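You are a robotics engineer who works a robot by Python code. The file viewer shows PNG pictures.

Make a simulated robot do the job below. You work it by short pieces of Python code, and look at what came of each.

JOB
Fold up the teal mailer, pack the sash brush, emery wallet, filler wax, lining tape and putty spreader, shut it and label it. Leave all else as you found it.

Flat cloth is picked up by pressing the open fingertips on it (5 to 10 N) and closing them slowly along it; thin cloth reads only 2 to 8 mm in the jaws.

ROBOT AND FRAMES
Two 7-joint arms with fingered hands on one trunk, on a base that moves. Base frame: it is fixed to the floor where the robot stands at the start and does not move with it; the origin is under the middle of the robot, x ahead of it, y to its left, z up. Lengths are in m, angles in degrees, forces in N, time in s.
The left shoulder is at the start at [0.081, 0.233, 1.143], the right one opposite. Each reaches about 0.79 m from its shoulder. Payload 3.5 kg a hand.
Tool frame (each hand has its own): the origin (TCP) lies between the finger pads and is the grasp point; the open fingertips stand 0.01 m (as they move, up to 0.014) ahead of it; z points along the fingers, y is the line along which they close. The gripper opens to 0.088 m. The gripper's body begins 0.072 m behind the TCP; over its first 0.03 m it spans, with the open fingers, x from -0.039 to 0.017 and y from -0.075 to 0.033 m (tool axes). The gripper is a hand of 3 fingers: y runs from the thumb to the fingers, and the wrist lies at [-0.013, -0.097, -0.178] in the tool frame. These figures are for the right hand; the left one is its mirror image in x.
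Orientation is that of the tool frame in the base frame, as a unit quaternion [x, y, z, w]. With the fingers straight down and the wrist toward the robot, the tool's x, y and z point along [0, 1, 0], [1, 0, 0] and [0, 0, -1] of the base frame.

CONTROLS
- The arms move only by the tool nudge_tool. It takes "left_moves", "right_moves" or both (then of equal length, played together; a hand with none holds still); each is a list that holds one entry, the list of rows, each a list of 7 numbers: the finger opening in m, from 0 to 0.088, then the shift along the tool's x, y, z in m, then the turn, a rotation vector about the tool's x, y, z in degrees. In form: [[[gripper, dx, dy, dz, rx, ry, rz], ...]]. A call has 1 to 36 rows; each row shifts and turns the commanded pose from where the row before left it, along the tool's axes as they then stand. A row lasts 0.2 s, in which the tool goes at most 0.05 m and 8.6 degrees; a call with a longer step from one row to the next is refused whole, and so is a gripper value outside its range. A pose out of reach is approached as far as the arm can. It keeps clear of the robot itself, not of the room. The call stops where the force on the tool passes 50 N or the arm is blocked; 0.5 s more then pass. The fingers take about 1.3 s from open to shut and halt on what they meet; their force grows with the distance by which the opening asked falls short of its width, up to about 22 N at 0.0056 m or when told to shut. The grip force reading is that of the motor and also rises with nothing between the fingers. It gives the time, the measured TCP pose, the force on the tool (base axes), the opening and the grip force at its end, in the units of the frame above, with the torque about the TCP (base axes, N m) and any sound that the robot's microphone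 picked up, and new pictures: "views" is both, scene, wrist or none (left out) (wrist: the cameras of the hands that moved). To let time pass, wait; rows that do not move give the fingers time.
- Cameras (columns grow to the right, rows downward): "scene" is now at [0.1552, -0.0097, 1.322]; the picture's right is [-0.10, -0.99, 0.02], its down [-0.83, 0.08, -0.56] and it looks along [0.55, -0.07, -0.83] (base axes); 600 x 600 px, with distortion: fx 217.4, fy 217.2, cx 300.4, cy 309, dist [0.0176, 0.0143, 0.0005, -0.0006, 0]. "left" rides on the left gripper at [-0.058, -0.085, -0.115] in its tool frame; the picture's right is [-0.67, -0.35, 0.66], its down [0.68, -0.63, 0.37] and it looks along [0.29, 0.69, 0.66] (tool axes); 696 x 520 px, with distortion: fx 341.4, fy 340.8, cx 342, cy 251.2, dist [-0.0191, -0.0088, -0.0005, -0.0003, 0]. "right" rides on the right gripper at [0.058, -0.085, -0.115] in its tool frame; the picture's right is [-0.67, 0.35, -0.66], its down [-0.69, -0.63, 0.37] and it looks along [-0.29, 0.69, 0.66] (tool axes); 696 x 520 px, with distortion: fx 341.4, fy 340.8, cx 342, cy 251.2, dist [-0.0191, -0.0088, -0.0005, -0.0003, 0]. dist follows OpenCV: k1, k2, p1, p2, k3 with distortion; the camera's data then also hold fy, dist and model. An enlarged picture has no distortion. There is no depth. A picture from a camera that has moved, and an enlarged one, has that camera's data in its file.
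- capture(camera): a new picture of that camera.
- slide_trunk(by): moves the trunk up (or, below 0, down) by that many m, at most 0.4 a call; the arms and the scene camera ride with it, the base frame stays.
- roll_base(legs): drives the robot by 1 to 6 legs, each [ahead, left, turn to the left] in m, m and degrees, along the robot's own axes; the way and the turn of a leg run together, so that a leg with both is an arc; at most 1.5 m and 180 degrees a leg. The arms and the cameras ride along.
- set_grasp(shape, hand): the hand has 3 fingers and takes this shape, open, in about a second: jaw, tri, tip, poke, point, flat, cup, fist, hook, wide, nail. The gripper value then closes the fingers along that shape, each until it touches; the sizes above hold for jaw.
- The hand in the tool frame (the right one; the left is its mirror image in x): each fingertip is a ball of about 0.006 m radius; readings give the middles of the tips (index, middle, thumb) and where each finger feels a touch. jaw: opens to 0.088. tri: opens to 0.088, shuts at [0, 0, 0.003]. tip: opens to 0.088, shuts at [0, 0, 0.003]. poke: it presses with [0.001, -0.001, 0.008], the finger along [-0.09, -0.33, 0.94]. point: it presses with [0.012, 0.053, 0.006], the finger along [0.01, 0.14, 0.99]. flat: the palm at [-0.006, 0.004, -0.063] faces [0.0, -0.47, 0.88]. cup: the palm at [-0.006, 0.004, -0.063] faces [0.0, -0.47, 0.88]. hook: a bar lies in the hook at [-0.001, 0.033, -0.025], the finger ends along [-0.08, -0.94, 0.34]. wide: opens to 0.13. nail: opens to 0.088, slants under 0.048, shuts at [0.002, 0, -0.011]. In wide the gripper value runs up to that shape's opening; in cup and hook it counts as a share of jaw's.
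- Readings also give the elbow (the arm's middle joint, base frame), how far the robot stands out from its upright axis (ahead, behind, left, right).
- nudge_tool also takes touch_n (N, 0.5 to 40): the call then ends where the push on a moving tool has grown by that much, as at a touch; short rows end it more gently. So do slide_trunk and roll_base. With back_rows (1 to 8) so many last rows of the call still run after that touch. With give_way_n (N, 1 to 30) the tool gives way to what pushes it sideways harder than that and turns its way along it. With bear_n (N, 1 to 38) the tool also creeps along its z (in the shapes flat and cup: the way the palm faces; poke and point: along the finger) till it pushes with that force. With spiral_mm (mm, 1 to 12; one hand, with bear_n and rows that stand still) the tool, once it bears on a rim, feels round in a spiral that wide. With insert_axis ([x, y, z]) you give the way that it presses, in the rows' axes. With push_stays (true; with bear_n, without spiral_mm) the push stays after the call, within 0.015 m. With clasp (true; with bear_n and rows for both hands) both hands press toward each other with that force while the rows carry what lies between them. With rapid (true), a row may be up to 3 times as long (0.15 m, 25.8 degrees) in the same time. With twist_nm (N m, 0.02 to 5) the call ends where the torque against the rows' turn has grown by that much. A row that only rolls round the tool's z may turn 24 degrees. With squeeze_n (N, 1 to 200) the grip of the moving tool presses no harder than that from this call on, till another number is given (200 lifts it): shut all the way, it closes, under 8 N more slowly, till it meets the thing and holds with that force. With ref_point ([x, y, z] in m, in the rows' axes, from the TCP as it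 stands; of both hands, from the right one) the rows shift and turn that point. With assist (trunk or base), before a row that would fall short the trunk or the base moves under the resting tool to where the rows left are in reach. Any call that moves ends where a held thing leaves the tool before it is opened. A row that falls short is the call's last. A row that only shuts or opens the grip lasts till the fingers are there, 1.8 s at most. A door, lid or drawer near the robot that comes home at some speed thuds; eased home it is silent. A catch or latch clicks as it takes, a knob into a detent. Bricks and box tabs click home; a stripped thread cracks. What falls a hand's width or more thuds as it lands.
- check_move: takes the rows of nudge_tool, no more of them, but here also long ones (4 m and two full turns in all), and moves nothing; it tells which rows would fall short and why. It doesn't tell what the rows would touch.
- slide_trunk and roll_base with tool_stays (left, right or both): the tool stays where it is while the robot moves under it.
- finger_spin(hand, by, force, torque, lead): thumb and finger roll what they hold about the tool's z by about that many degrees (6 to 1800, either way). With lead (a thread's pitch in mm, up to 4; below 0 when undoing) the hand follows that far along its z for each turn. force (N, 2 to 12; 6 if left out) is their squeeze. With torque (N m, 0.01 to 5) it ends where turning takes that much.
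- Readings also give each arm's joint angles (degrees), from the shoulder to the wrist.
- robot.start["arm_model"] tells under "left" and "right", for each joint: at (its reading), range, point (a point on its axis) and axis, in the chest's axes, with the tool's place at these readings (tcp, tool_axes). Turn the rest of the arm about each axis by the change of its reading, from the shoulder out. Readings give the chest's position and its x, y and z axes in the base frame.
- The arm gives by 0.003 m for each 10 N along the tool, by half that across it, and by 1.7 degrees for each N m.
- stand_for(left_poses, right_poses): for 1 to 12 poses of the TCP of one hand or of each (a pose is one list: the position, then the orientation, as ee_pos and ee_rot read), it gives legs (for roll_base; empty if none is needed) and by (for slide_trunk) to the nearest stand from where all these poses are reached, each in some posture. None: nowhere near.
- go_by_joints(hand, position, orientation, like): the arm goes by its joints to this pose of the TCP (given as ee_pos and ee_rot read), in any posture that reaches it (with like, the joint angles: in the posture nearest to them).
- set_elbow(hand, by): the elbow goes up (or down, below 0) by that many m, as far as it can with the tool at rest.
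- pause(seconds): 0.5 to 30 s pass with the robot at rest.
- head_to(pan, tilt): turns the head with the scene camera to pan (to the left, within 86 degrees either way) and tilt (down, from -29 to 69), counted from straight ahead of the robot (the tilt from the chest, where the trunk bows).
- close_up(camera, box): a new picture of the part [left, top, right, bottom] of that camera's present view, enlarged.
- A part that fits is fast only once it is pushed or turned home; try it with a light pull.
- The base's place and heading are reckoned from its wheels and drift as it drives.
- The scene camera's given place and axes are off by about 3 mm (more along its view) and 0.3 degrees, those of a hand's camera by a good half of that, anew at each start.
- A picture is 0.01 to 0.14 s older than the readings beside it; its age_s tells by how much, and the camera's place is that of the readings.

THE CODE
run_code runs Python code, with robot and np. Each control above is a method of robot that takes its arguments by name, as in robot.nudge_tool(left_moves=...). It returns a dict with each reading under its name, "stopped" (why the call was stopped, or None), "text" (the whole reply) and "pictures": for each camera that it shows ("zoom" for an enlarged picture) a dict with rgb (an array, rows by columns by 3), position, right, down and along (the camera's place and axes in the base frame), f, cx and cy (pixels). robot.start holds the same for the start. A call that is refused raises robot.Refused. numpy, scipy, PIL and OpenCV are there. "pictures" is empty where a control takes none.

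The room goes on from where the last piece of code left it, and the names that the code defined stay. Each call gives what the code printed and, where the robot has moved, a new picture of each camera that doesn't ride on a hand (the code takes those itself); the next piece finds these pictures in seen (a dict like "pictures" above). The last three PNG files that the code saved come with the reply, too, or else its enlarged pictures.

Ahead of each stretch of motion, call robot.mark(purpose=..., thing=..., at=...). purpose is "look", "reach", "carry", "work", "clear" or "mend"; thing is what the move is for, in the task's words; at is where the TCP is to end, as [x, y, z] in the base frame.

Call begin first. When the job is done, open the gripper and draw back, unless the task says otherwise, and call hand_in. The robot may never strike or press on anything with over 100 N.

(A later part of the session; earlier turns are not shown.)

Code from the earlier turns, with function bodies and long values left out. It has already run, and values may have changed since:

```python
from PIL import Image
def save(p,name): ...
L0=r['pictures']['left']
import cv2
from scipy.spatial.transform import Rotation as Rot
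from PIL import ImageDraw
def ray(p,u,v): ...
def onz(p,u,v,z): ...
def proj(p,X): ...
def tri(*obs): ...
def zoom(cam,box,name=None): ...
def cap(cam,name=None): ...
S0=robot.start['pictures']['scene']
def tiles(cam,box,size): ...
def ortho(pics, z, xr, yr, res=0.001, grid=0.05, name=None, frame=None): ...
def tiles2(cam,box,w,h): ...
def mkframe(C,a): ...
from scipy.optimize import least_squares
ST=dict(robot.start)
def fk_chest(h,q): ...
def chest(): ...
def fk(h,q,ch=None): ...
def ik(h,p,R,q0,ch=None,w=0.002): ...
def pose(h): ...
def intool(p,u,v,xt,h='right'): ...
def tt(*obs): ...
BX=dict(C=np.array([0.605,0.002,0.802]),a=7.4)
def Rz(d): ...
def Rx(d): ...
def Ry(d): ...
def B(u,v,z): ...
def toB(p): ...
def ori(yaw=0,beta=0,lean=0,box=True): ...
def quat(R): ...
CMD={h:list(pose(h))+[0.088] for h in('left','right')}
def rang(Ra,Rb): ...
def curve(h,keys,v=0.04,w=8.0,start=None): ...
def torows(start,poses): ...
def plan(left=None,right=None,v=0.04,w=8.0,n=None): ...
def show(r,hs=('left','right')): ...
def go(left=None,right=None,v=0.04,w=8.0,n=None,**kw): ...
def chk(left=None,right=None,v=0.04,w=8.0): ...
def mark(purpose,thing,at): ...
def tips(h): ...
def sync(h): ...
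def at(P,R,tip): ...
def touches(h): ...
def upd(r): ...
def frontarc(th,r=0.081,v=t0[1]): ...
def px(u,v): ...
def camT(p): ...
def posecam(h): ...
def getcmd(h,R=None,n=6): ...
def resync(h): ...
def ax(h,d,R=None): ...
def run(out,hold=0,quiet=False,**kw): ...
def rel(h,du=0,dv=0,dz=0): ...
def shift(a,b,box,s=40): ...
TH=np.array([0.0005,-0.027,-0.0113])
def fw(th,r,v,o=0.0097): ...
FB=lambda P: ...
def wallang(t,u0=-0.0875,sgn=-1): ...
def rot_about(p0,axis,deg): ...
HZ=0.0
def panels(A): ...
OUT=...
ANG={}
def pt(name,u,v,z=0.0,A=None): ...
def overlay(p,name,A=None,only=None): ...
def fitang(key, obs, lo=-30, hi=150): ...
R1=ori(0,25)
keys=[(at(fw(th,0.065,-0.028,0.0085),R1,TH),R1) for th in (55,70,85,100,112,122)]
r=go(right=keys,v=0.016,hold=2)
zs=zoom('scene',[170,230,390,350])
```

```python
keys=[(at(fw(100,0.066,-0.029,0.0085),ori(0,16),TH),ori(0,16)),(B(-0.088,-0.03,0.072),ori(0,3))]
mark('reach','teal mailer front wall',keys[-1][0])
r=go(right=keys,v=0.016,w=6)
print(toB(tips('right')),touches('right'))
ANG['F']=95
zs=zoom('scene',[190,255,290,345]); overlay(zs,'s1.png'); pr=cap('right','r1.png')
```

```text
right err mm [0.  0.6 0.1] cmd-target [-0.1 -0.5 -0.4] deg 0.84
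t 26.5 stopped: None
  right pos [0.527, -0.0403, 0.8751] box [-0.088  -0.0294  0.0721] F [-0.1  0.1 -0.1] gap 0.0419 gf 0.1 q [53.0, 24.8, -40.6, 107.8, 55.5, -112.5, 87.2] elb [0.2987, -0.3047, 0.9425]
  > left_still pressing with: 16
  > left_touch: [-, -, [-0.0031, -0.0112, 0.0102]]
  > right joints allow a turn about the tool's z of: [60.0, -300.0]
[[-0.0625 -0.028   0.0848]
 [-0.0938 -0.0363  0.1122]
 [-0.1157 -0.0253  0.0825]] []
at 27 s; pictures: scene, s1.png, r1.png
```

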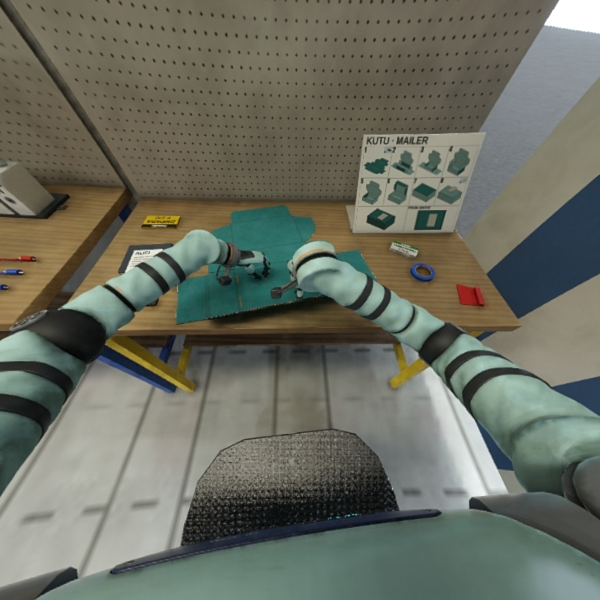

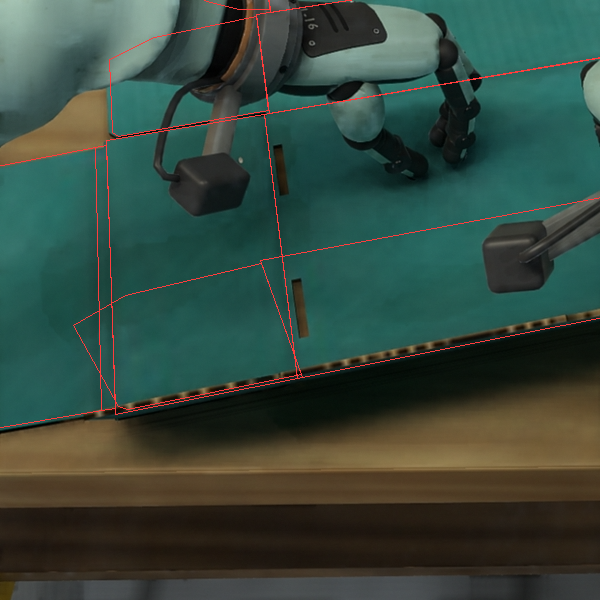

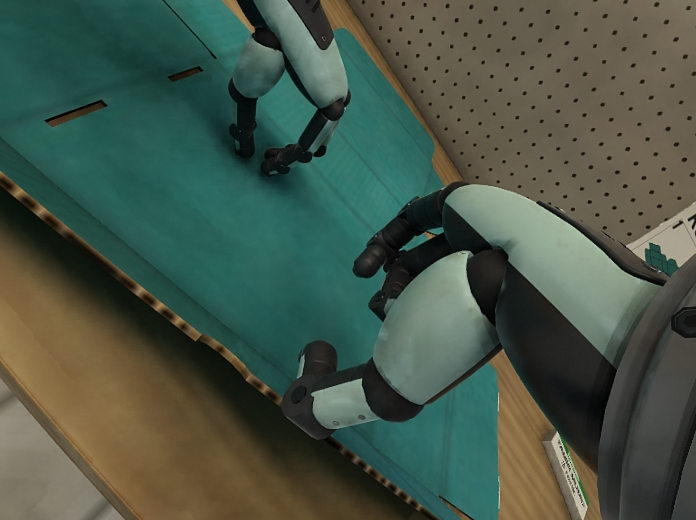

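```python
zs2=zoom('scene',[300,255,390,345],'s2.png')
for a in (50,55,60):
    print(a,proj(pr,[B(*pt('F',-0.168,0.0115,0,{'F':a})),B(*pt('F',-0.168,-0.0115,0,{'F':a}))]),proj(zs2,[B(*pt('FR',-0.150,-0.212,0,{'F':a})),B(*pt('F',-0.168,-0.13,0,{'F':a}))]))
ANG['F']=56; overlay(zs2,'s2.png'); overlay(pr,'r1.png')
```

```text
50 [[161.4171 357.8133]
 [216.3832 398.5676]] [[417.137  237.2155]
 [247.2717 275.7111]]
55 [[177.7135 341.0963]
 [231.2345 382.3173]] [[414.9749 224.3771]
 [244.1781 258.3396]]
60 [[193.7598 324.3115]
 [245.6054 365.7911]] [[412.3138 211.631 ]
 [240.5865 241.0539]]
at 27 s; pictures: s2.png, r1.png
```

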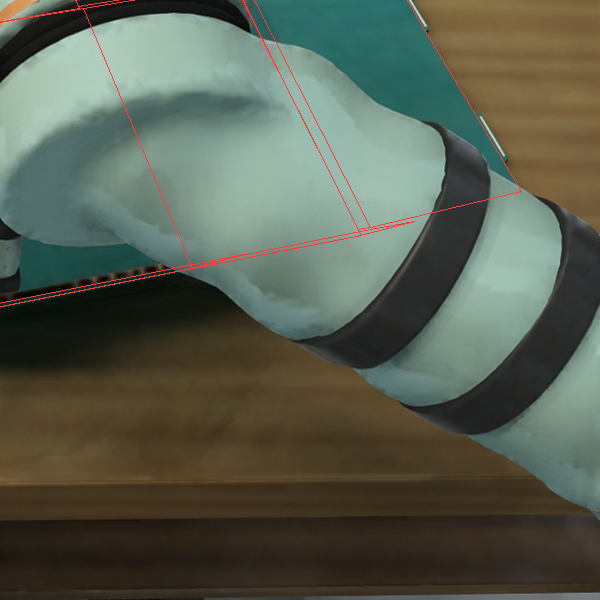

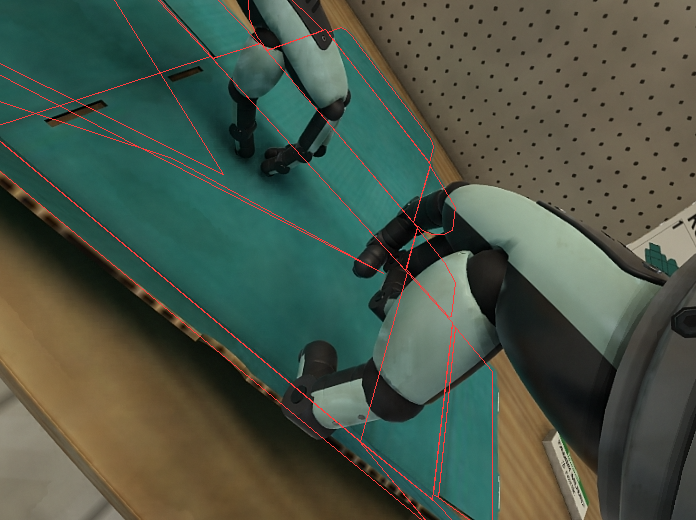

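```python
def overlay(p,name,A=None,only=None):
    I=Image.fromarray(p['rgb']).copy(); D=ImageDraw.Draw(I); T=panels(ANG if A is None else A)
    for k,o in OUT.items():
        if only and k not in only: continue
        P=np.array([B(*(T[k]@np.array([u,v,0,1]))[:3]) for u,v in o+o[:1]])
        P=np.concatenate([np.linspace(a,b,12) for a,b in zip(P[:-1],P[1:])])
        Q=P-np.array(p['position']); c=Q@np.array(p['along'])/np.linalg.norm(Q,axis=1)
        U=proj(p,P)
        for i in range(len(P)-1):
            if c[i]>0.45 and c[i+1]>0.45: D.line([tuple(U[i]),tuple(U[i+1])],fill=(255,60,60),width=1)
    I.save(name)
R1=ori(0,22)
keys=[(at(B(-0.146,-0.028,0.080),ori(0,10),TH),ori(0,10)),(at(B(-0.146,-0.028,0.058),ori(0,17),TH),ori(0,17))]
keys+=[(at(fw(th,0.065,-0.028,0.0085),R1,TH),R1) for th in (65,80,95,110,125,140,150,157)]
mark('work','teal mailer front wall',keys[-1][0])
r=go(right=keys,v=0.02,hold=4)
print(toB(tips('right')),touches('right'))
print(wallang(touches('right')[2]))
ANG['F']=wallang(touches('right')[2])[0]
zs=zoom('scene',[190,255,290,345]); overlay(zs,'s1.png'); pl=cap('left','l1.png')
```

```text
right err mm [-2.3 -0.9  5.3] cmd-target [ 0.1 -0.5 -0.1] deg 0.37
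t 29.8 stopped: None
  right pos [0.61, -0.0276, 0.8412] box [-0.004  -0.0294  0.0382] F [-11.6  -1.5  12.7] gap 0.0407 gf 0.0 q [56.2, 26.6, -52.5, 92.1, 23.9, -76.6, 84.7] elb [0.3085, -0.3083, 0.9501]
  > left_mean force: [3.54, 1.24, 16.47]
  > left_still pressing with: 16
  > left_touch: [-, -, [-0.0003, -0.0116, 0.0096]]
  > right_mean force: [-9.84, -2.66, 11.78]
  > right_touch: [-, -, [-0.0031, -0.0221, -0.0049]]
  > right joints allow a turn about the tool's z of: [80.0, -60.0]
[[ 0.0161 -0.0282  0.0584]
 [-0.0223 -0.0366  0.0743]
 [-0.0327 -0.0286  0.0397]] [None, None, array([-0.0263, -0.0326,  0.0344])]
(np.float64(153.09136123158814), np.float64(0.07019160535014926))
at 30 s; pictures: scene, s1.png, l1.png
```

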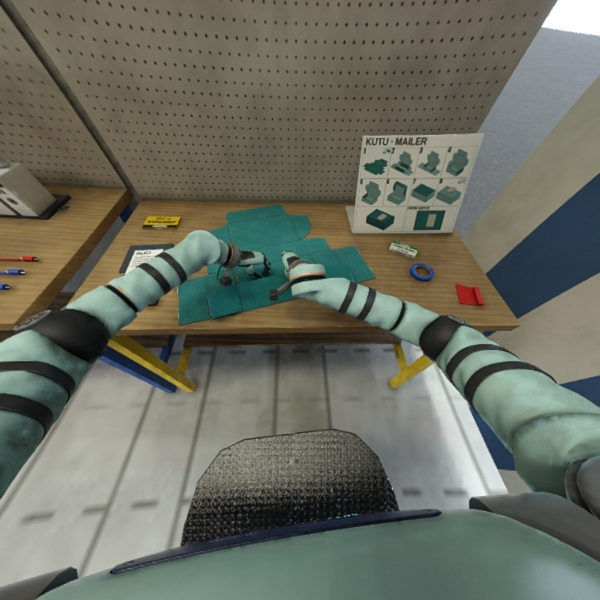

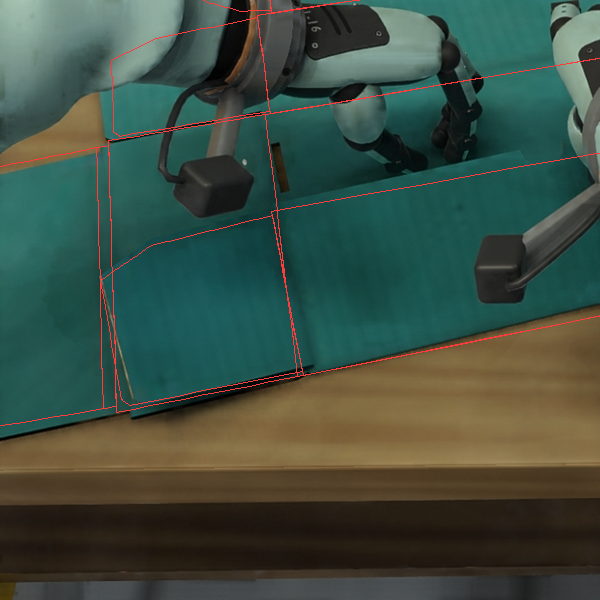

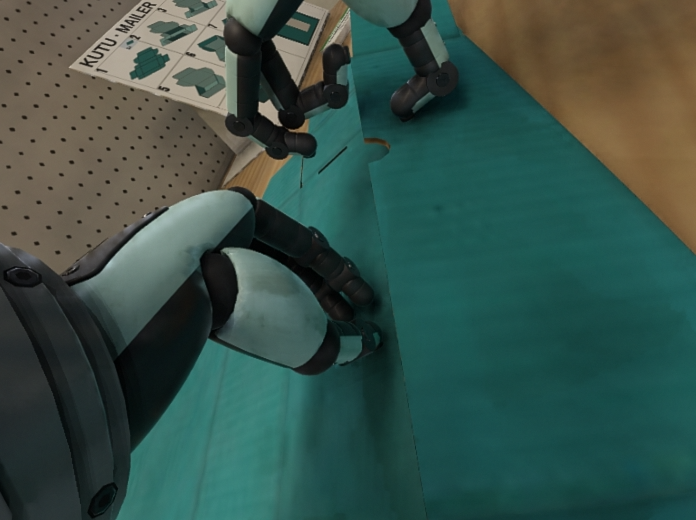

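```python
T1=tiles('scene',[165,200,385,350],100)
oS1=ortho(T1,0.803,(-0.2,0.45),(-0.33,0.33),res=0.0006,name='oS.png',frame=FB,grid=0.02)
pr=cap('right','r1.png')
zs=zoom('scene',[190,270,260,330],'s1.png')
```

```text
at 30 s; pictures: oS.png, r1.png, s1.png
```

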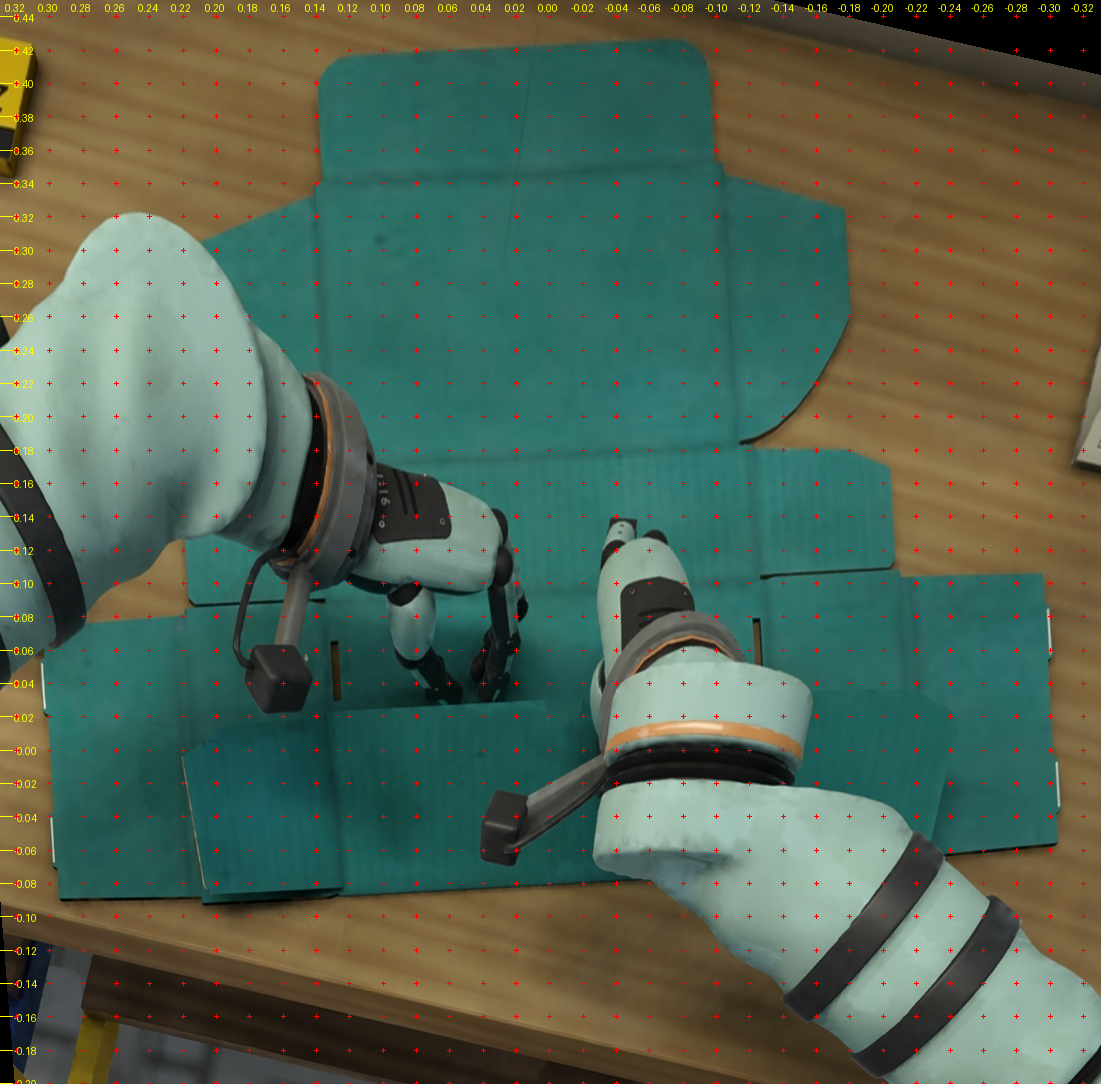

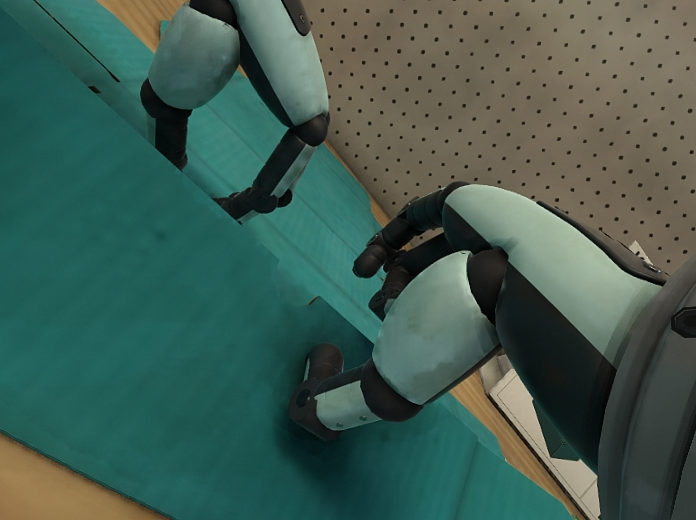

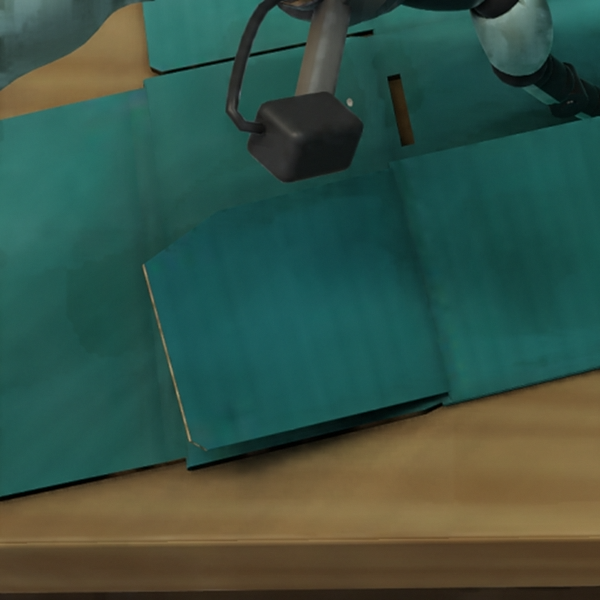

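```python
def movebox(du=0,dv=0,da=0):
    BX['C']=B(du,dv,0); BX['a']+=da; print('box',BX)
movebox(0.008,-0.001,3.05)
R1=ori(-2,18)
keys=[(at(fw(th,0.064,-0.028,0.0085),R1,TH),R1) for th in (135,120,105,90,72)]
mark('clear','teal mailer front wall',keys[-1][0])
r=go(right=keys,v=0.016,hold=2)
print(toB(tips('right')),touches('right'))
ANG['F']=87
zs=zoom('scene',[190,255,290,345]); overlay(zs,'s1.png'); pl=cap('left'); overlay(pl,'l1.png')
```

```text
box {'C': array([0.6176, 0.0023, 0.803 ]), 'a': 11.75}
  right err mm [-0.2  0.1 -0.9] cmd-target [ 0.  -0.1 -0.2] deg 0.18
t 31.7 stopped: None
  right pos [0.539, -0.0441, 0.8579] box [-0.0864 -0.0294  0.0549] F [-0.2  0.1 -0.1] gap 0.0414 gf 0.1 q [49.7, 31.2, -49.8, 111.4, 32.7, -92.9, 88.0] elb [0.2836, -0.3396, 0.9376]
  > left_mean force: [4.1, 1.44, 16.11]
  > left_still pressing with: 16
  > left_touch: [-, -, [-0.0024, -0.0129, 0.0101]]
  > right_mean force: [-0.29, -0.33, 0.04]
  > right joints allow a turn about the tool's z of: [70.0, -300.0]
[[-0.0649 -0.029   0.0736]
 [-0.1023 -0.036   0.0922]
 [-0.1157 -0.0274  0.058 ]] []
at 32 s; pictures: scene, s1.png, l1.png
```

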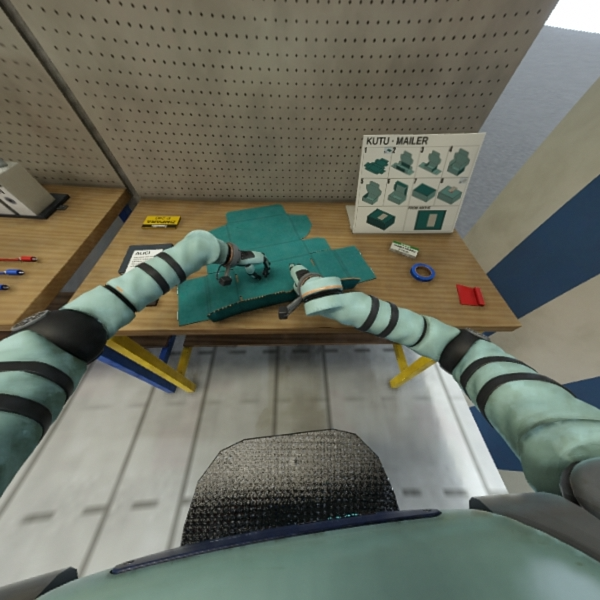

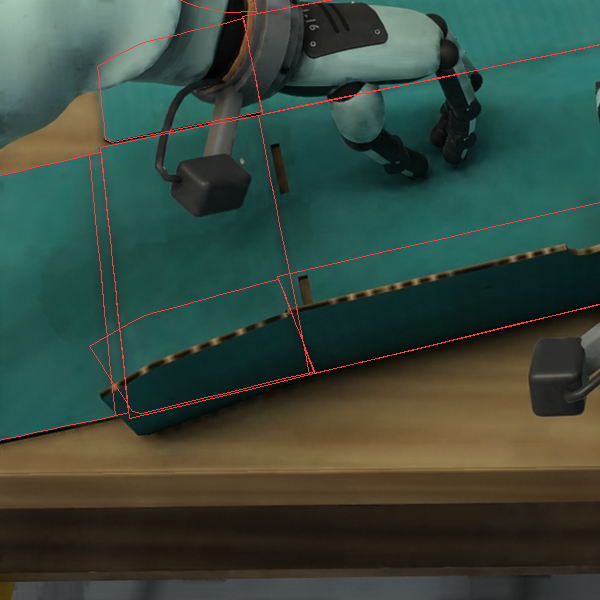

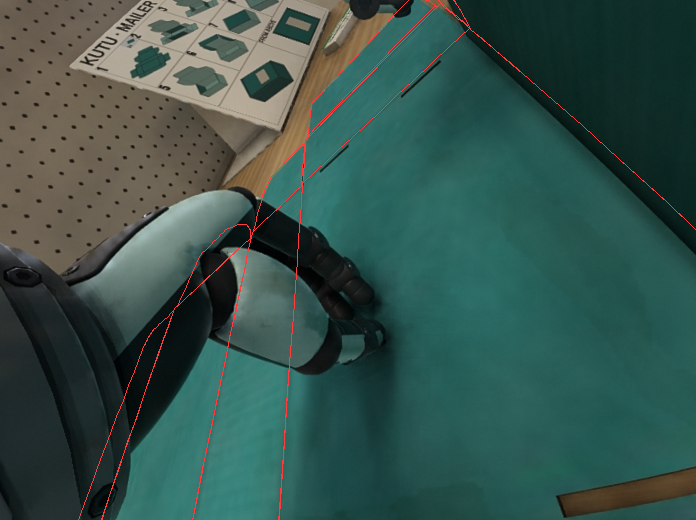

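```python
def fitmulti(keys,obs,posefit=False):
    a0=dict(ANG); C_,a_=BX['C'].copy(),BX['a']
    def f(x):
        A=dict(a0); A.update(dict(zip(keys,x[:len(keys)])))
        if posefit: BX['C']=C_+[x[-3]/1000,x[-2]/1000,0]; BX['a']=a_+x[-1]
        e=np.concatenate([(proj(o[0],B(*pt(o[3],o[4],o[5],o[6] if len(o)>6 else 0,A)))[0]-[o[1],o[2]])*np.linalg.norm(B(*pt(o[3],o[4],o[5],0,A))-o[0]['position'])/o[0]['f']*1000 for o in obs])
        return e
    s=least_squares(f,[a0.get(k,0.0) for k in keys]+([0,0,0] if posefit else []))
    e=f(s.x); ANG.update(dict(zip(keys,np.round(s.x[:len(keys)],1))))
    print({k:ANG[k] for k in keys},'res mm',np.round(e,1), BX if posefit else '')
za=zoom('scene',[195,285,255,335],'za.png')
zb=zoom('scene',[325,255,385,305],'zb.png')
pr=cap('right','r1.png')
```

```text
at 32 s; pictures: za.png, zb.png, r1.png
```

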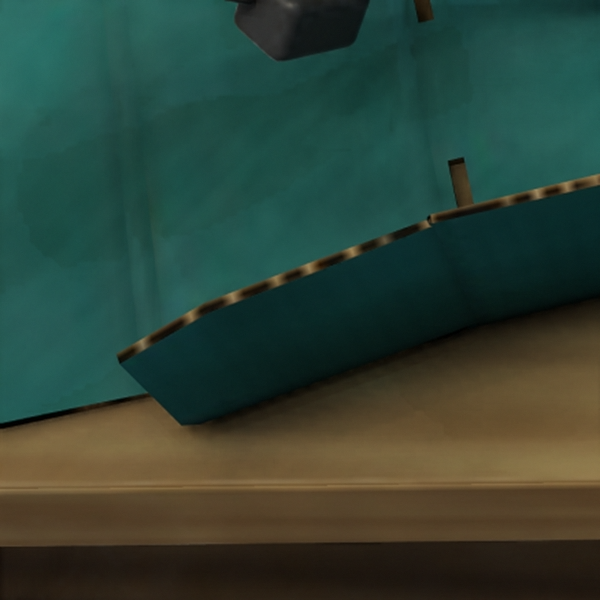

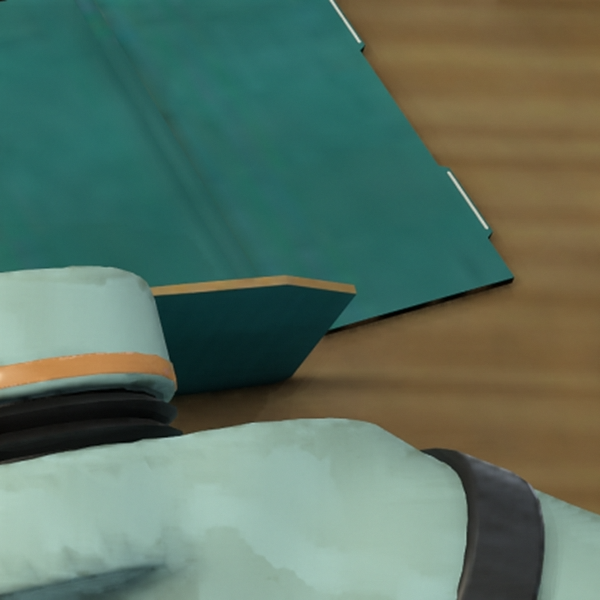

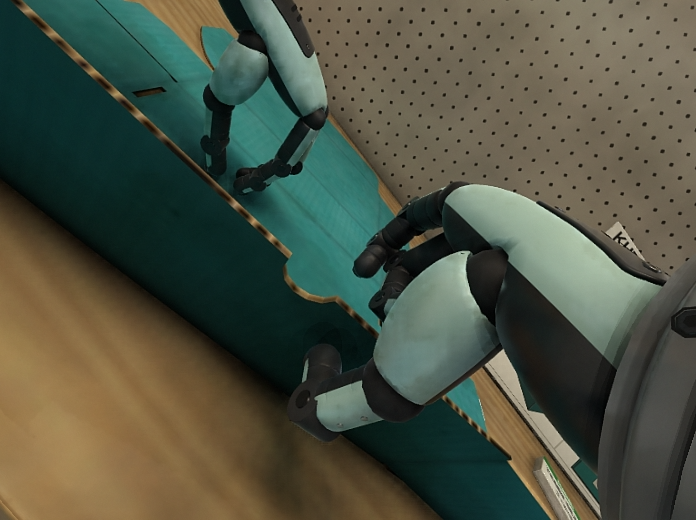

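```python
obs=[(za,432,215,'F',-0.168,0.13),(za,117,355,'FL',-0.150,0.212),(za,197,305,'FL',-0.162,0.187),(za,186,424,'FL',-0.093,0.212,-0.003),
(zb,356,285,'FR',-0.150,-0.212),(zb,287,275,'FR',-0.162,-0.187),(zb,513,277,'IR',-0.081,-0.299),(za,456,158,'base',-0.028,0.127),(pr,292,256,'F',-0.168,0.0115),(pr,338,296,'F',-0.168,-0.0115)]
fitmulti(['F','FL','FR'],obs,posefit=True)
print(pt('FL',-0.093,0.212,-0.003),pt('FR',-0.093,-0.212,-0.003))
overlay(za,'za.png'); overlay(zb,'zb.png')
```

```text
{'F': np.float64(75.7), 'FL': np.float64(-5.6), 'FR': np.float64(-7.4)} res mm [-0.  -0.   0.6 -1.2  2.8 -1.3  0.2  1.2  0.7 -0.   0.4 -0.3  0.4 -0.8  0.5  0.6 -3.9 -1.5 -3.3 -0.2] {'C': array([0.6179, 0.0017, 0.803 ]), 'a': np.float64(12.139482800335843)}
[-0.0995  0.2113  0.0026] [-0.102  -0.2109  0.002 ]
at 32 s; pictures: za.png, zb.png
```

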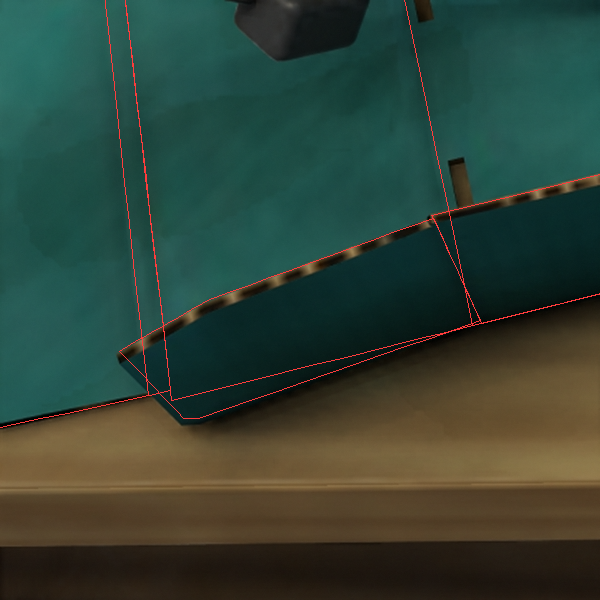

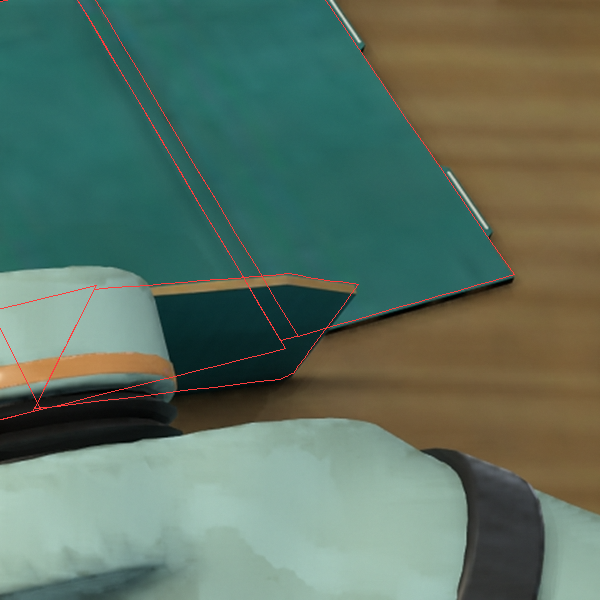

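```python
za=zoom('right',[170,0,370,200],'za.png')
zb=zoom('scene',[170,222,280,292],'zb.png')
zc=zoom('scene',[110,235,200,300],'zc.png')
```

```text
at 32 s; pictures: za.png, zb.png, zc.png
```

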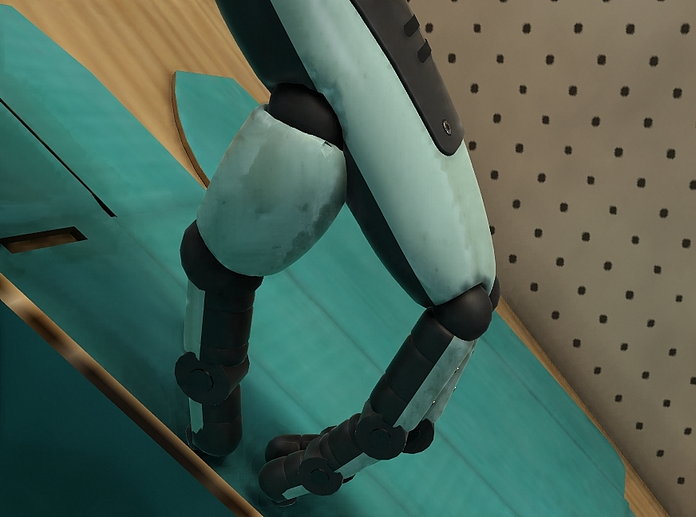

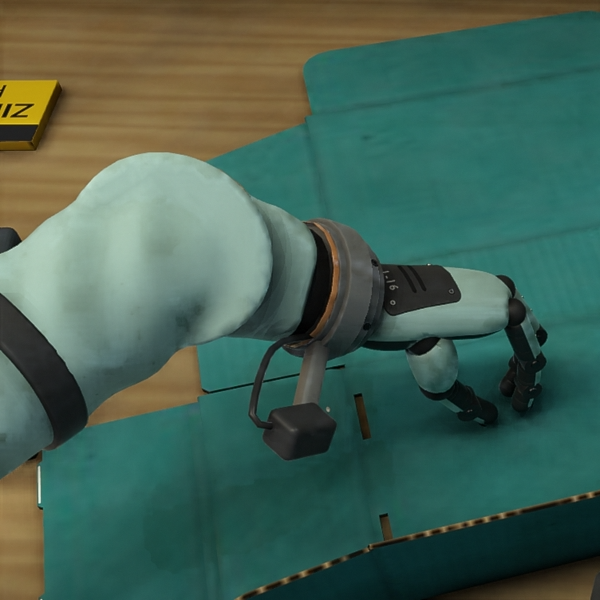

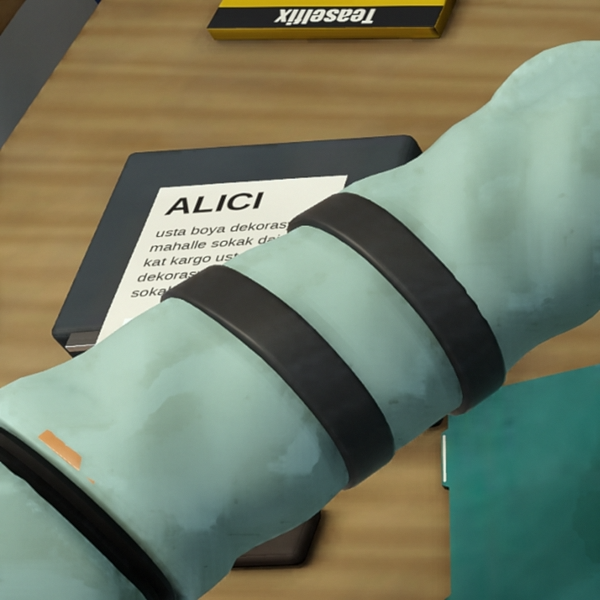

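```python
for n,(u,v,x) in dict(itip=(281,478,-.005),dip=(322,472,-.011),pip=(381,434,-.012),mcp=(463,312,-.007),ttip=(217,430,0),tip_=(200,378,-.008),tmcp=(222,255,0),tmid=(272,200,-0.003),cmc=(300,122,-.004),web=(345,195,-0.005),palm2=(425,303,-0.003),back=(430,70,0.005),back2=(490,230,0.0),palm0=(240,60,0.005)).items():
    print(n,intool(za,u,v,x,'left'))
print(ST['left_fingertips'])
for n,(u,v,x) in dict(itip=(523,400,-.005),pip=(537,365,-.005),mcp=(517,312,-.006),ttip=(486,414,0),tmcp=(437,390,0),cmc=(425,348,-0.004),fl=(345,288,0.013),fl1=(340,222,0.053),fl2=(335,357,-0.027),cam=(300,432,-0.062),wrist=(200,250,0.013)).items():
    print(n,intool(zb,u,v,x,'left'))
print(tri((S0,159,244),(L0,281,385)),tri((S0,129,245),(L0,240,380)))
```

```text
itip [-0.005   0.0121 -0.    ]
dip [-0.011   0.0193 -0.0116]
pip [-0.012   0.0264 -0.0308]
mcp [-0.007   0.0273 -0.0683]
ttip [ 0.     -0.0078 -0.001 ]
tip_ [-0.008  -0.0176 -0.0169]
tmcp [ 0.     -0.0253 -0.0444]
tmid [-0.003  -0.0211 -0.0632]
cmc [-0.004  -0.0231 -0.081 ]
web [-0.005  -0.0085 -0.0742]
palm2 [-0.003   0.0193 -0.0635]
back [ 0.005  -0.0051 -0.1042]
back2 [ 0.      0.0233 -0.0861]
palm0 [ 0.005  -0.0386 -0.0818]
[[-0.0048, 0.0106, 0.0035], [0.0085, 0.0107, 0.0043], [0.0001, -0.0096, 0.0026]]
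itip [-0.005   0.0092  0.0018]
pip [-0.005   0.0245 -0.0175]
mcp [-0.006   0.0252 -0.062 ]
ttip [-0.     -0.0126  0.0016]
tmcp [ 0.     -0.0305 -0.0356]
cmc [-0.004  -0.026  -0.0711]
fl [ 0.013  -0.0448 -0.1149]
fl1 [ 0.053  -0.0282 -0.1168]
fl2 [-0.027  -0.067  -0.1186]
cam [-0.062  -0.0977 -0.1249]
wrist [ 0.013  -0.0907 -0.1723]
(array([0.7385, 0.3402, 0.8292]), [0.0401, 0.0401]) (array([0.9348, 0.5912, 0.6824]), [0.0284, 0.0284])
at 32 s; pictures: none, as the robot has not moved
```

```python
print('card TL',tri((S0,363,134),(pl,69,68)),'BL',tri((S0,353,233),(pl,281,131)))
def seg(a,b,ra,rb,n):
    return [(np.array(a)+(np.array(b)-np.array(a))*t,ra+(rb-ra)*t) for t in np.linspace(0,1,n)]
def handspheres(shape,g):
    S={}
    if shape=='nail':
        k=(g-0.04)/2
        I=[(0.001,0.026+k,-0.011),(0.002,0.038+k,-0.016),(0.003,0.046+k*0.7,-0.033),(0.005,0.026,-0.065)]
        M=[(-0.007,-0.003,-0.04),(-0.008,-0.001,-0.028),(-0.009,0.018,-0.026),(-0.012,0.026,-0.068)]
        T=[(0,-0.027-k,-0.011),(0,-0.044-k,-0.018),(0,-0.036-k*0.5,-0.043),(0.003,-0.024,-0.076)]
    else:
        t=(g-0.007)/0.081
        L=lambda a,b:np.array(a)+(np.array(b)-np.array(a))*t
        I=[L((.005,.0106,.003),(.005,.049,.002)),L((.005,.018,-.008),(.005,.047,-.011)),L((.005,.025,-.026),(.005,.043,-.029)),np.array((.005,.026,-.065))]
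        M=[p+np.array([-0.014-0.001*i,0.001+0.002*(i==2),0.001-0.001*i]) for i,p in enumerate(I)]
        T=[L((0,-.0095,.002),(0,-.05,.001)),L((0,-.019,-.014),(0,-.046,-.016)),L((0,-.027,-.040),(0,-.038,-.042)),(0.003,-0.024,-0.076)]
    for n,F,rs in(('i',I,(.0065,.0075,.008,.009)),('m',M,(.0065,.0075,.008,.009)),('t',T,(.0067,.008,.0095,.014))):
        S[n+'tip']=[(np.array(F[0]),rs[0])]
        S[n+'mid']=seg(F[1],F[2],rs[1],rs[2],3)
        S[n+'prox']=seg(F[2],F[3],rs[2],rs[3],5)[1:]
    S['palm']=seg((0.002,0.02,-0.073),(-0.002,-0.03,-0.1),0.014,0.02,5)+seg((-0.012,0.02,-0.075),(-0.02,-0.03,-0.1),0.013,0.02,5)
    ax_=np.array([0,0.6,0.8]); e1=np.array([1,0,0.]); e2=np.cross(ax_,e1)
    S['flange']=[(np.array([-0.013,-0.05,-0.116])+0.027*(np.cos(a)*e1+np.sin(a)*e2),0.014) for a in np.linspace(0,2*np.pi,10,endpoint=False)]
    S['wrist']=[(np.array([-0.013,-0.072,-0.145]),0.04),(np.array([-0.013,-0.097,-0.178]),0.054)]
    S['cam']=[(np.array([0.062,-0.097,-0.124]),0.021)]+seg((0.02,-0.07,-0.115),(0.05,-0.09,-0.122),0.009,0.009,3)
    return S
def worldspheres(h,p,R,g,shape,q=None):
    m=np.array([1 if h=='right' else -1,1,1]); out={}
    for k,L in handspheres(shape,g).items():
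        out[k]=(np.array([c*m for c,r in L])@R.T+p,np.array([r for c,r in L]))
    if q is not None:
        pts=fk(h,q)[2]
        out['fore']=(np.linspace(pts[3],pts[5],8),np.full(8,0.045))
    return out
def dpoly(P,poly):
    poly=np.array(poly); a=poly; b=np.roll(poly,-1,0); d=b-a
    t=np.clip(((P[:,None,:2]-a)*d).sum(2)/(d*d).sum(1),0,1)
    dist=np.linalg.norm(P[:,None,:2]-(a+t[...,None]*d),axis=2).min(1)
    ins=np.array([cv2.pointPolygonTest(poly.astype(np.float32),(float(x),float(y)),False)>=0 for x,y in P[:,:2]])
    dist[ins]=0; dz=np.maximum(np.abs(P[:,2]+0.0015)-0.0015,0)
    return np.hypot(dist,dz)
OBS={'disp':([0.585,0.313,0.8],[0.73,0.43,0.88]),'card':([0.80,-0.70,0.8],[1.0,-0.285,1.1]),'peg':([1.05,-1,0.8],[1.2,1,2]),'table':([0.45,-0.65,0.75],[1.1,0.6,0.80]),'brush':([0.55,0.35,0.8],[0.585,0.56,0.818])}
def clear(h,p,R,g,shape,A=None,q=None,TB=None,skip=(),thr=0.008):
    W=worldspheres(h,p,R,g,shape,q); T=panels(ANG if A is None else A); res=[]
    for k,(P,r) in W.items():
        Pb=toB(P)
        if TB is not None: Pb=(Pb-TB[:3,3])@TB[:3,:3]
        for n,o in OUT.items():
            Q=(Pb-T[n][:3,3])@T[n][:3,:3]
            d=(dpoly(Q,o)-r).min()
            if d<thr: res.append((round(d*1000,1),k,n))
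        for n,(lo,hi) in OBS.items():
            d=(np.linalg.norm(np.maximum(np.maximum(np.array(lo)-P,P-np.array(hi)),0),axis=1)-r).min()
            if d<thr: res.append((round(d*1000,1),k,n))
    return sorted([(float(a),b,c) for a,b,c in res if (b,c) not in skip and c not in skip])
def Rax(a,d): return Rot.from_rotvec(np.array(a,float)/np.linalg.norm(a)*np.radians(d)).as_matrix()
GAP=0.05
def jtip(h,g,which='i'):
    S=handspheres('jaw',g); m=np.array([1 if h=='right' else -1,1,1])
    if which=='f': return (S['itip'][0][0]+S['mtip'][0][0])/2*m
    return S[which+'tip'][0][0]*m
def bw(th,r,v,o=0.0095):
    t=np.radians(th); return np.array([0.0875+r*np.cos(t)+o*np.sin(t),v,r*np.sin(t)-o*np.cos(t)])
def Rback(rho,delta=35,psi=12,up=0):
    R=ori(90+psi,-(90-delta)); R=R@Rax([0,0,1],rho)
    return R
Csave=BX['C'].copy(); BX['C']=B(-0.035,0,0)
q=np.array([60,40,-40,70,90,-90,120.])
for th,rho in((8,15),(25,28),(45,45),(70,65),(90,80),(110,92),(130,102),(145,110)):
    R=Rback(rho); p=at(B(*bw(th,0.17,0.168)),R,jtip('left',GAP,'f'))
    q,e,er=ik('left',p,R,q); A=dict(ANG); A['K']=th
    print(th,np.round(q),round(e,3),round(er,1),'y',(R[:,1]@Rz(BX['a'])).round(2),'z',(R[:,2]@Rz(BX['a'])).round(2),clear('left',p,R,GAP,'jaw',A,q))
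BX['C']=Csave
```

```text
card TL (array([ 0.9755, -0.296 ,  1.0545]), [0.001, 0.001]) BL (array([ 0.8292, -0.2862,  0.8021]), [0.0002, 0.0002])
8 [ 86.  24. -85.  11. 129. -60. 121.] 0.043 9.5 y [ 0.14  0.6  -0.79] z [ 0.17 -0.8  -0.57] [(-7.8, 'mmid', 'WL'), (-7.4, 'imid', 'WL'), (-1.2, 'itip', 'WL'), (1.2, 'mtip', 'WL'), (6.0, 'mprox', 'WL'), (7.3, 'iprox', 'WL')]
25 [ 90.  25. -87.  11. 132. -62. 111.] 0.016 3.7 y [ 0.35  0.59 -0.72] z [ 0.17 -0.8  -0.57] [(-7.5, 'mmid', 'WL'), (-6.8, 'imid', 'WL'), (-0.4, 'itip', 'WL'), (0.4, 'mtip', 'WL'), (6.1, 'iprox', 'WL'), (7.6, 'mprox', 'WL')]
45 [ 95.  46. -94.  53. 114. -46. 120.] 0.0 0.0 y [ 0.61  0.54 -0.58] z [ 0.17 -0.8  -0.57] [(-7.8, 'imid', 'WL'), (-7.8, 'mmid', 'WL'), (-0.3, 'mtip', 'WL'), (0.3, 'itip', 'WL'), (2.6, 'iprox', 'WL'), (7.1, 'mprox', 'WL')]
70 [ 91.  63. -87.  88.  75. -40. 140.] 0.0 0.0 y [ 0.84  0.43 -0.35] z [ 0.17 -0.8  -0.57] [(-8.0, 'imid', 'WL'), (-7.1, 'mmid', 'WL'), (-4.2, 'iprox', 'WL'), (-1.0, 'mtip', 'WL'), (1.0, 'itip', 'WL'), (4.8, 'mprox', 'WL')]
90 [ 82.  72. -79. 108.  49. -41. 149.] 0.0 0.0 y [ 0.94  0.3  -0.14] z [ 0.17 -0.8  -0.57] [(-4.5, 'iprox', 'WL'), (-3.2, 'mmid', 'WL'), (-1.8, 'imid', 'WL'), (-1.5, 'mtip', 'WL'), (1.5, 'itip', 'WL'), (4.5, 'mprox', 'WL')]
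110 [ 71.  77. -73. 122.  28. -43. 156.] 0.0 0.0 y [0.98 0.19 0.03] z [ 0.17 -0.8  -0.57] [(-2.1, 'mtip', 'WL'), (-0.7, 'mmid', 'WL'), (2.1, 'itip', 'WL'), (3.3, 'iprox', 'WL'), (3.8, 'imid', 'WL'), (6.8, 'mprox', 'WL')]
130 [ 58.  78. -70. 130.   7. -45. 161.] 0.0 0.0 y [0.98 0.09 0.17] z [ 0.17 -0.8  -0.57] [(-2.8, 'mtip', 'WL'), (0.9, 'mmid', 'WL'), (2.8, 'itip', 'WL'), (6.8, 'imid', 'WL')]
145 [ 48.  76. -69. 130. -13. -44. 163.] 0.0 0.0 y [0.96 0.   0.28] z [ 0.17 -0.8  -0.57] [(-3.3, 'mtip', 'WL'), (1.9, 'mmid', 'WL'), (3.3, 'itip', 'WL')]
at 32 s; pictures: none, as the robot has not moved
```

```python
resync('left')
Lk=[(rel('left',0,0,0.03),None,0.015),(B(0.035,0.11,0.13),ori(-25,-3),0.05)]
Rk=[(B(-0.098,-0.032,0.088),ori(0,14))]
mark('clear','teal mailer',Lk[-1][0])
r=go(Lk,Rk)
r=upd(robot.set_grasp(shape='jaw',hand='right')); CMD['right'][2]=0.088
mark('reach','teal mailer back wall',Lk[-1][0]+[0.17,0,0])
r=upd(robot.roll_base(legs=[[0.17,0,0]],tool_stays='right'))
print(r['text'])
for h in('left','right'):
    CMD[h][1]=pose(h)[1]; resync(h); print(h,toB(CMD[h][0]),toB(pose(h)[0]))
```

```text
left err mm [ 0.1 -0.  -0.8] cmd-target [-0.1 -0.4 -0.2] deg 0.32
  right err mm [ 0.1 -0.3 -0.3] cmd-target [-0.2 -0.  -0. ] deg 0.57
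t 34.3 stopped: None
  left pos [0.629, 0.1166, 0.9322] box [0.0351 0.11   0.1292] F [-0.  -0.1 -0.2] gap 0.0479 gf 0.0 q [84.2, 48.0, -66.6, 85.9, 83.3, -77.4, 68.8] elb [0.3528, 0.3657, 1.1176]
  right pos [0.5289, -0.0505, 0.8907] box [-0.0979 -0.0323  0.0877] F [-0.4 -0.3 -0.4] gap 0.0414 gf 0.0 q [52.3, 33.3, -45.8, 116.2, 45.1, -100.6, 87.0] elb [0.2965, -0.3442, 0.9526]
  > left joints allow a turn about the tool's z of: [90.0, -100.0]
  > right joints allow a turn about the tool's z of: [70.0, -210.0]
time: 38.8
left_ee_pos: [0.7696, 0.1158, 0.9326]
left_ee_rot: [0.783, 0.622, -0.015, -0.018]
left_wrist_force: [0.3, 0.3, -0.9]
left_wrist_torque: [0.0, -0.02, -0.02]
left_finger_gap: 0.0479
left_grasp_force: 0.0
left_shape: jaw
left_fingertips: [[-0.0052, 0.0317, 0.0029], [0.0089, 0.0314, 0.0037], [-0.0007, -0.0311, 0.0032]]
left_joint angles: [84.2, 48.0, -66.6, 85.8, 83.3, -77.3, 68.7]
left_elbow: [0.4943, 0.3675, 1.1165]
right_ee_pos: [0.5269, -0.0509, 0.892]
right_ee_rot: [0.623, 0.772, 0.094, 0.078]
right_wrist_force: [-0.6, 0.6, -0.5]
right_wrist_torque: [-0.03, 0.01, 0.01]
right_finger_gap: 0.087
right_grasp_force: 0.1
right_shape: jaw
right_fingertips: [[0.0048, 0.0464, 0.0036], [-0.0089, 0.0498, 0.0031], [-0.0004, -0.0501, 0.0011]]
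right_joint angles: [38.1, 27.2, -50.5, 141.9, 46.3, -131.9, 103.6]
right_elbow: [0.3763, -0.3356, 0.8908]
trunk travel left (down, up): [-0.207, 0.247]
robot x, y, heading: [0.1437, -0.0002, -0.3]
stands out: [0.689, 0.246, 0.432, 0.409]
chest position: [0.1623, 0.0008, 1.1291]
chest axes: [[0.9864, -0.0012, -0.1644], [0.0011, 1.0, -0.0002], [0.1644, 0.0, 0.9864]]
head pan, tilt: [-5.9, 46.7]
cut short: leg 1
left [0.1733 0.0798 0.1297] [0.1723 0.0796 0.1296]
right [-0.1    -0.0318  0.0891] [-0.1    -0.0323  0.089 ]
at 39 s; pictures: scene
```

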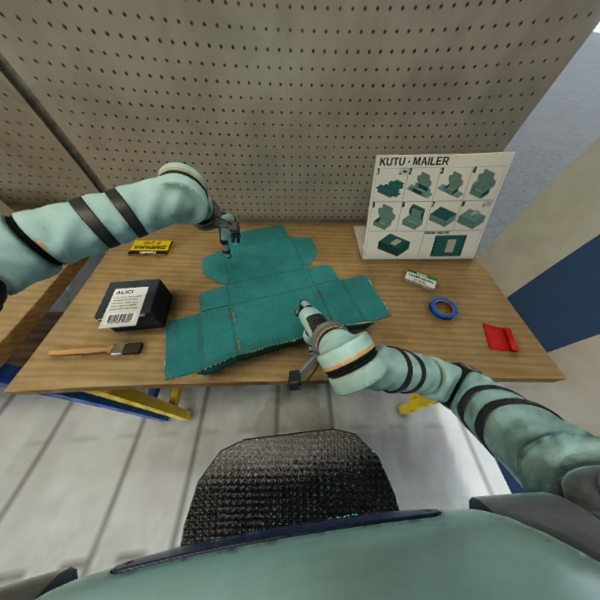

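```python
S1=cap('scene')
T2=tiles('scene',[30,210,540,390],100)
o=ortho(T2,0.803,(0.4,1.1),(-0.68,0.62),name='top.png')
oS1=ortho(T2,0.803,(-0.2,0.45),(-0.33,0.33),res=0.0006,name='oS.png',frame=FB,grid=0.02)
zs=zoom('scene',[155,215,400,385]); overlay(zs,'s1.png')
```

```text
at 39 s; pictures: top.png, oS.png, s1.png
```

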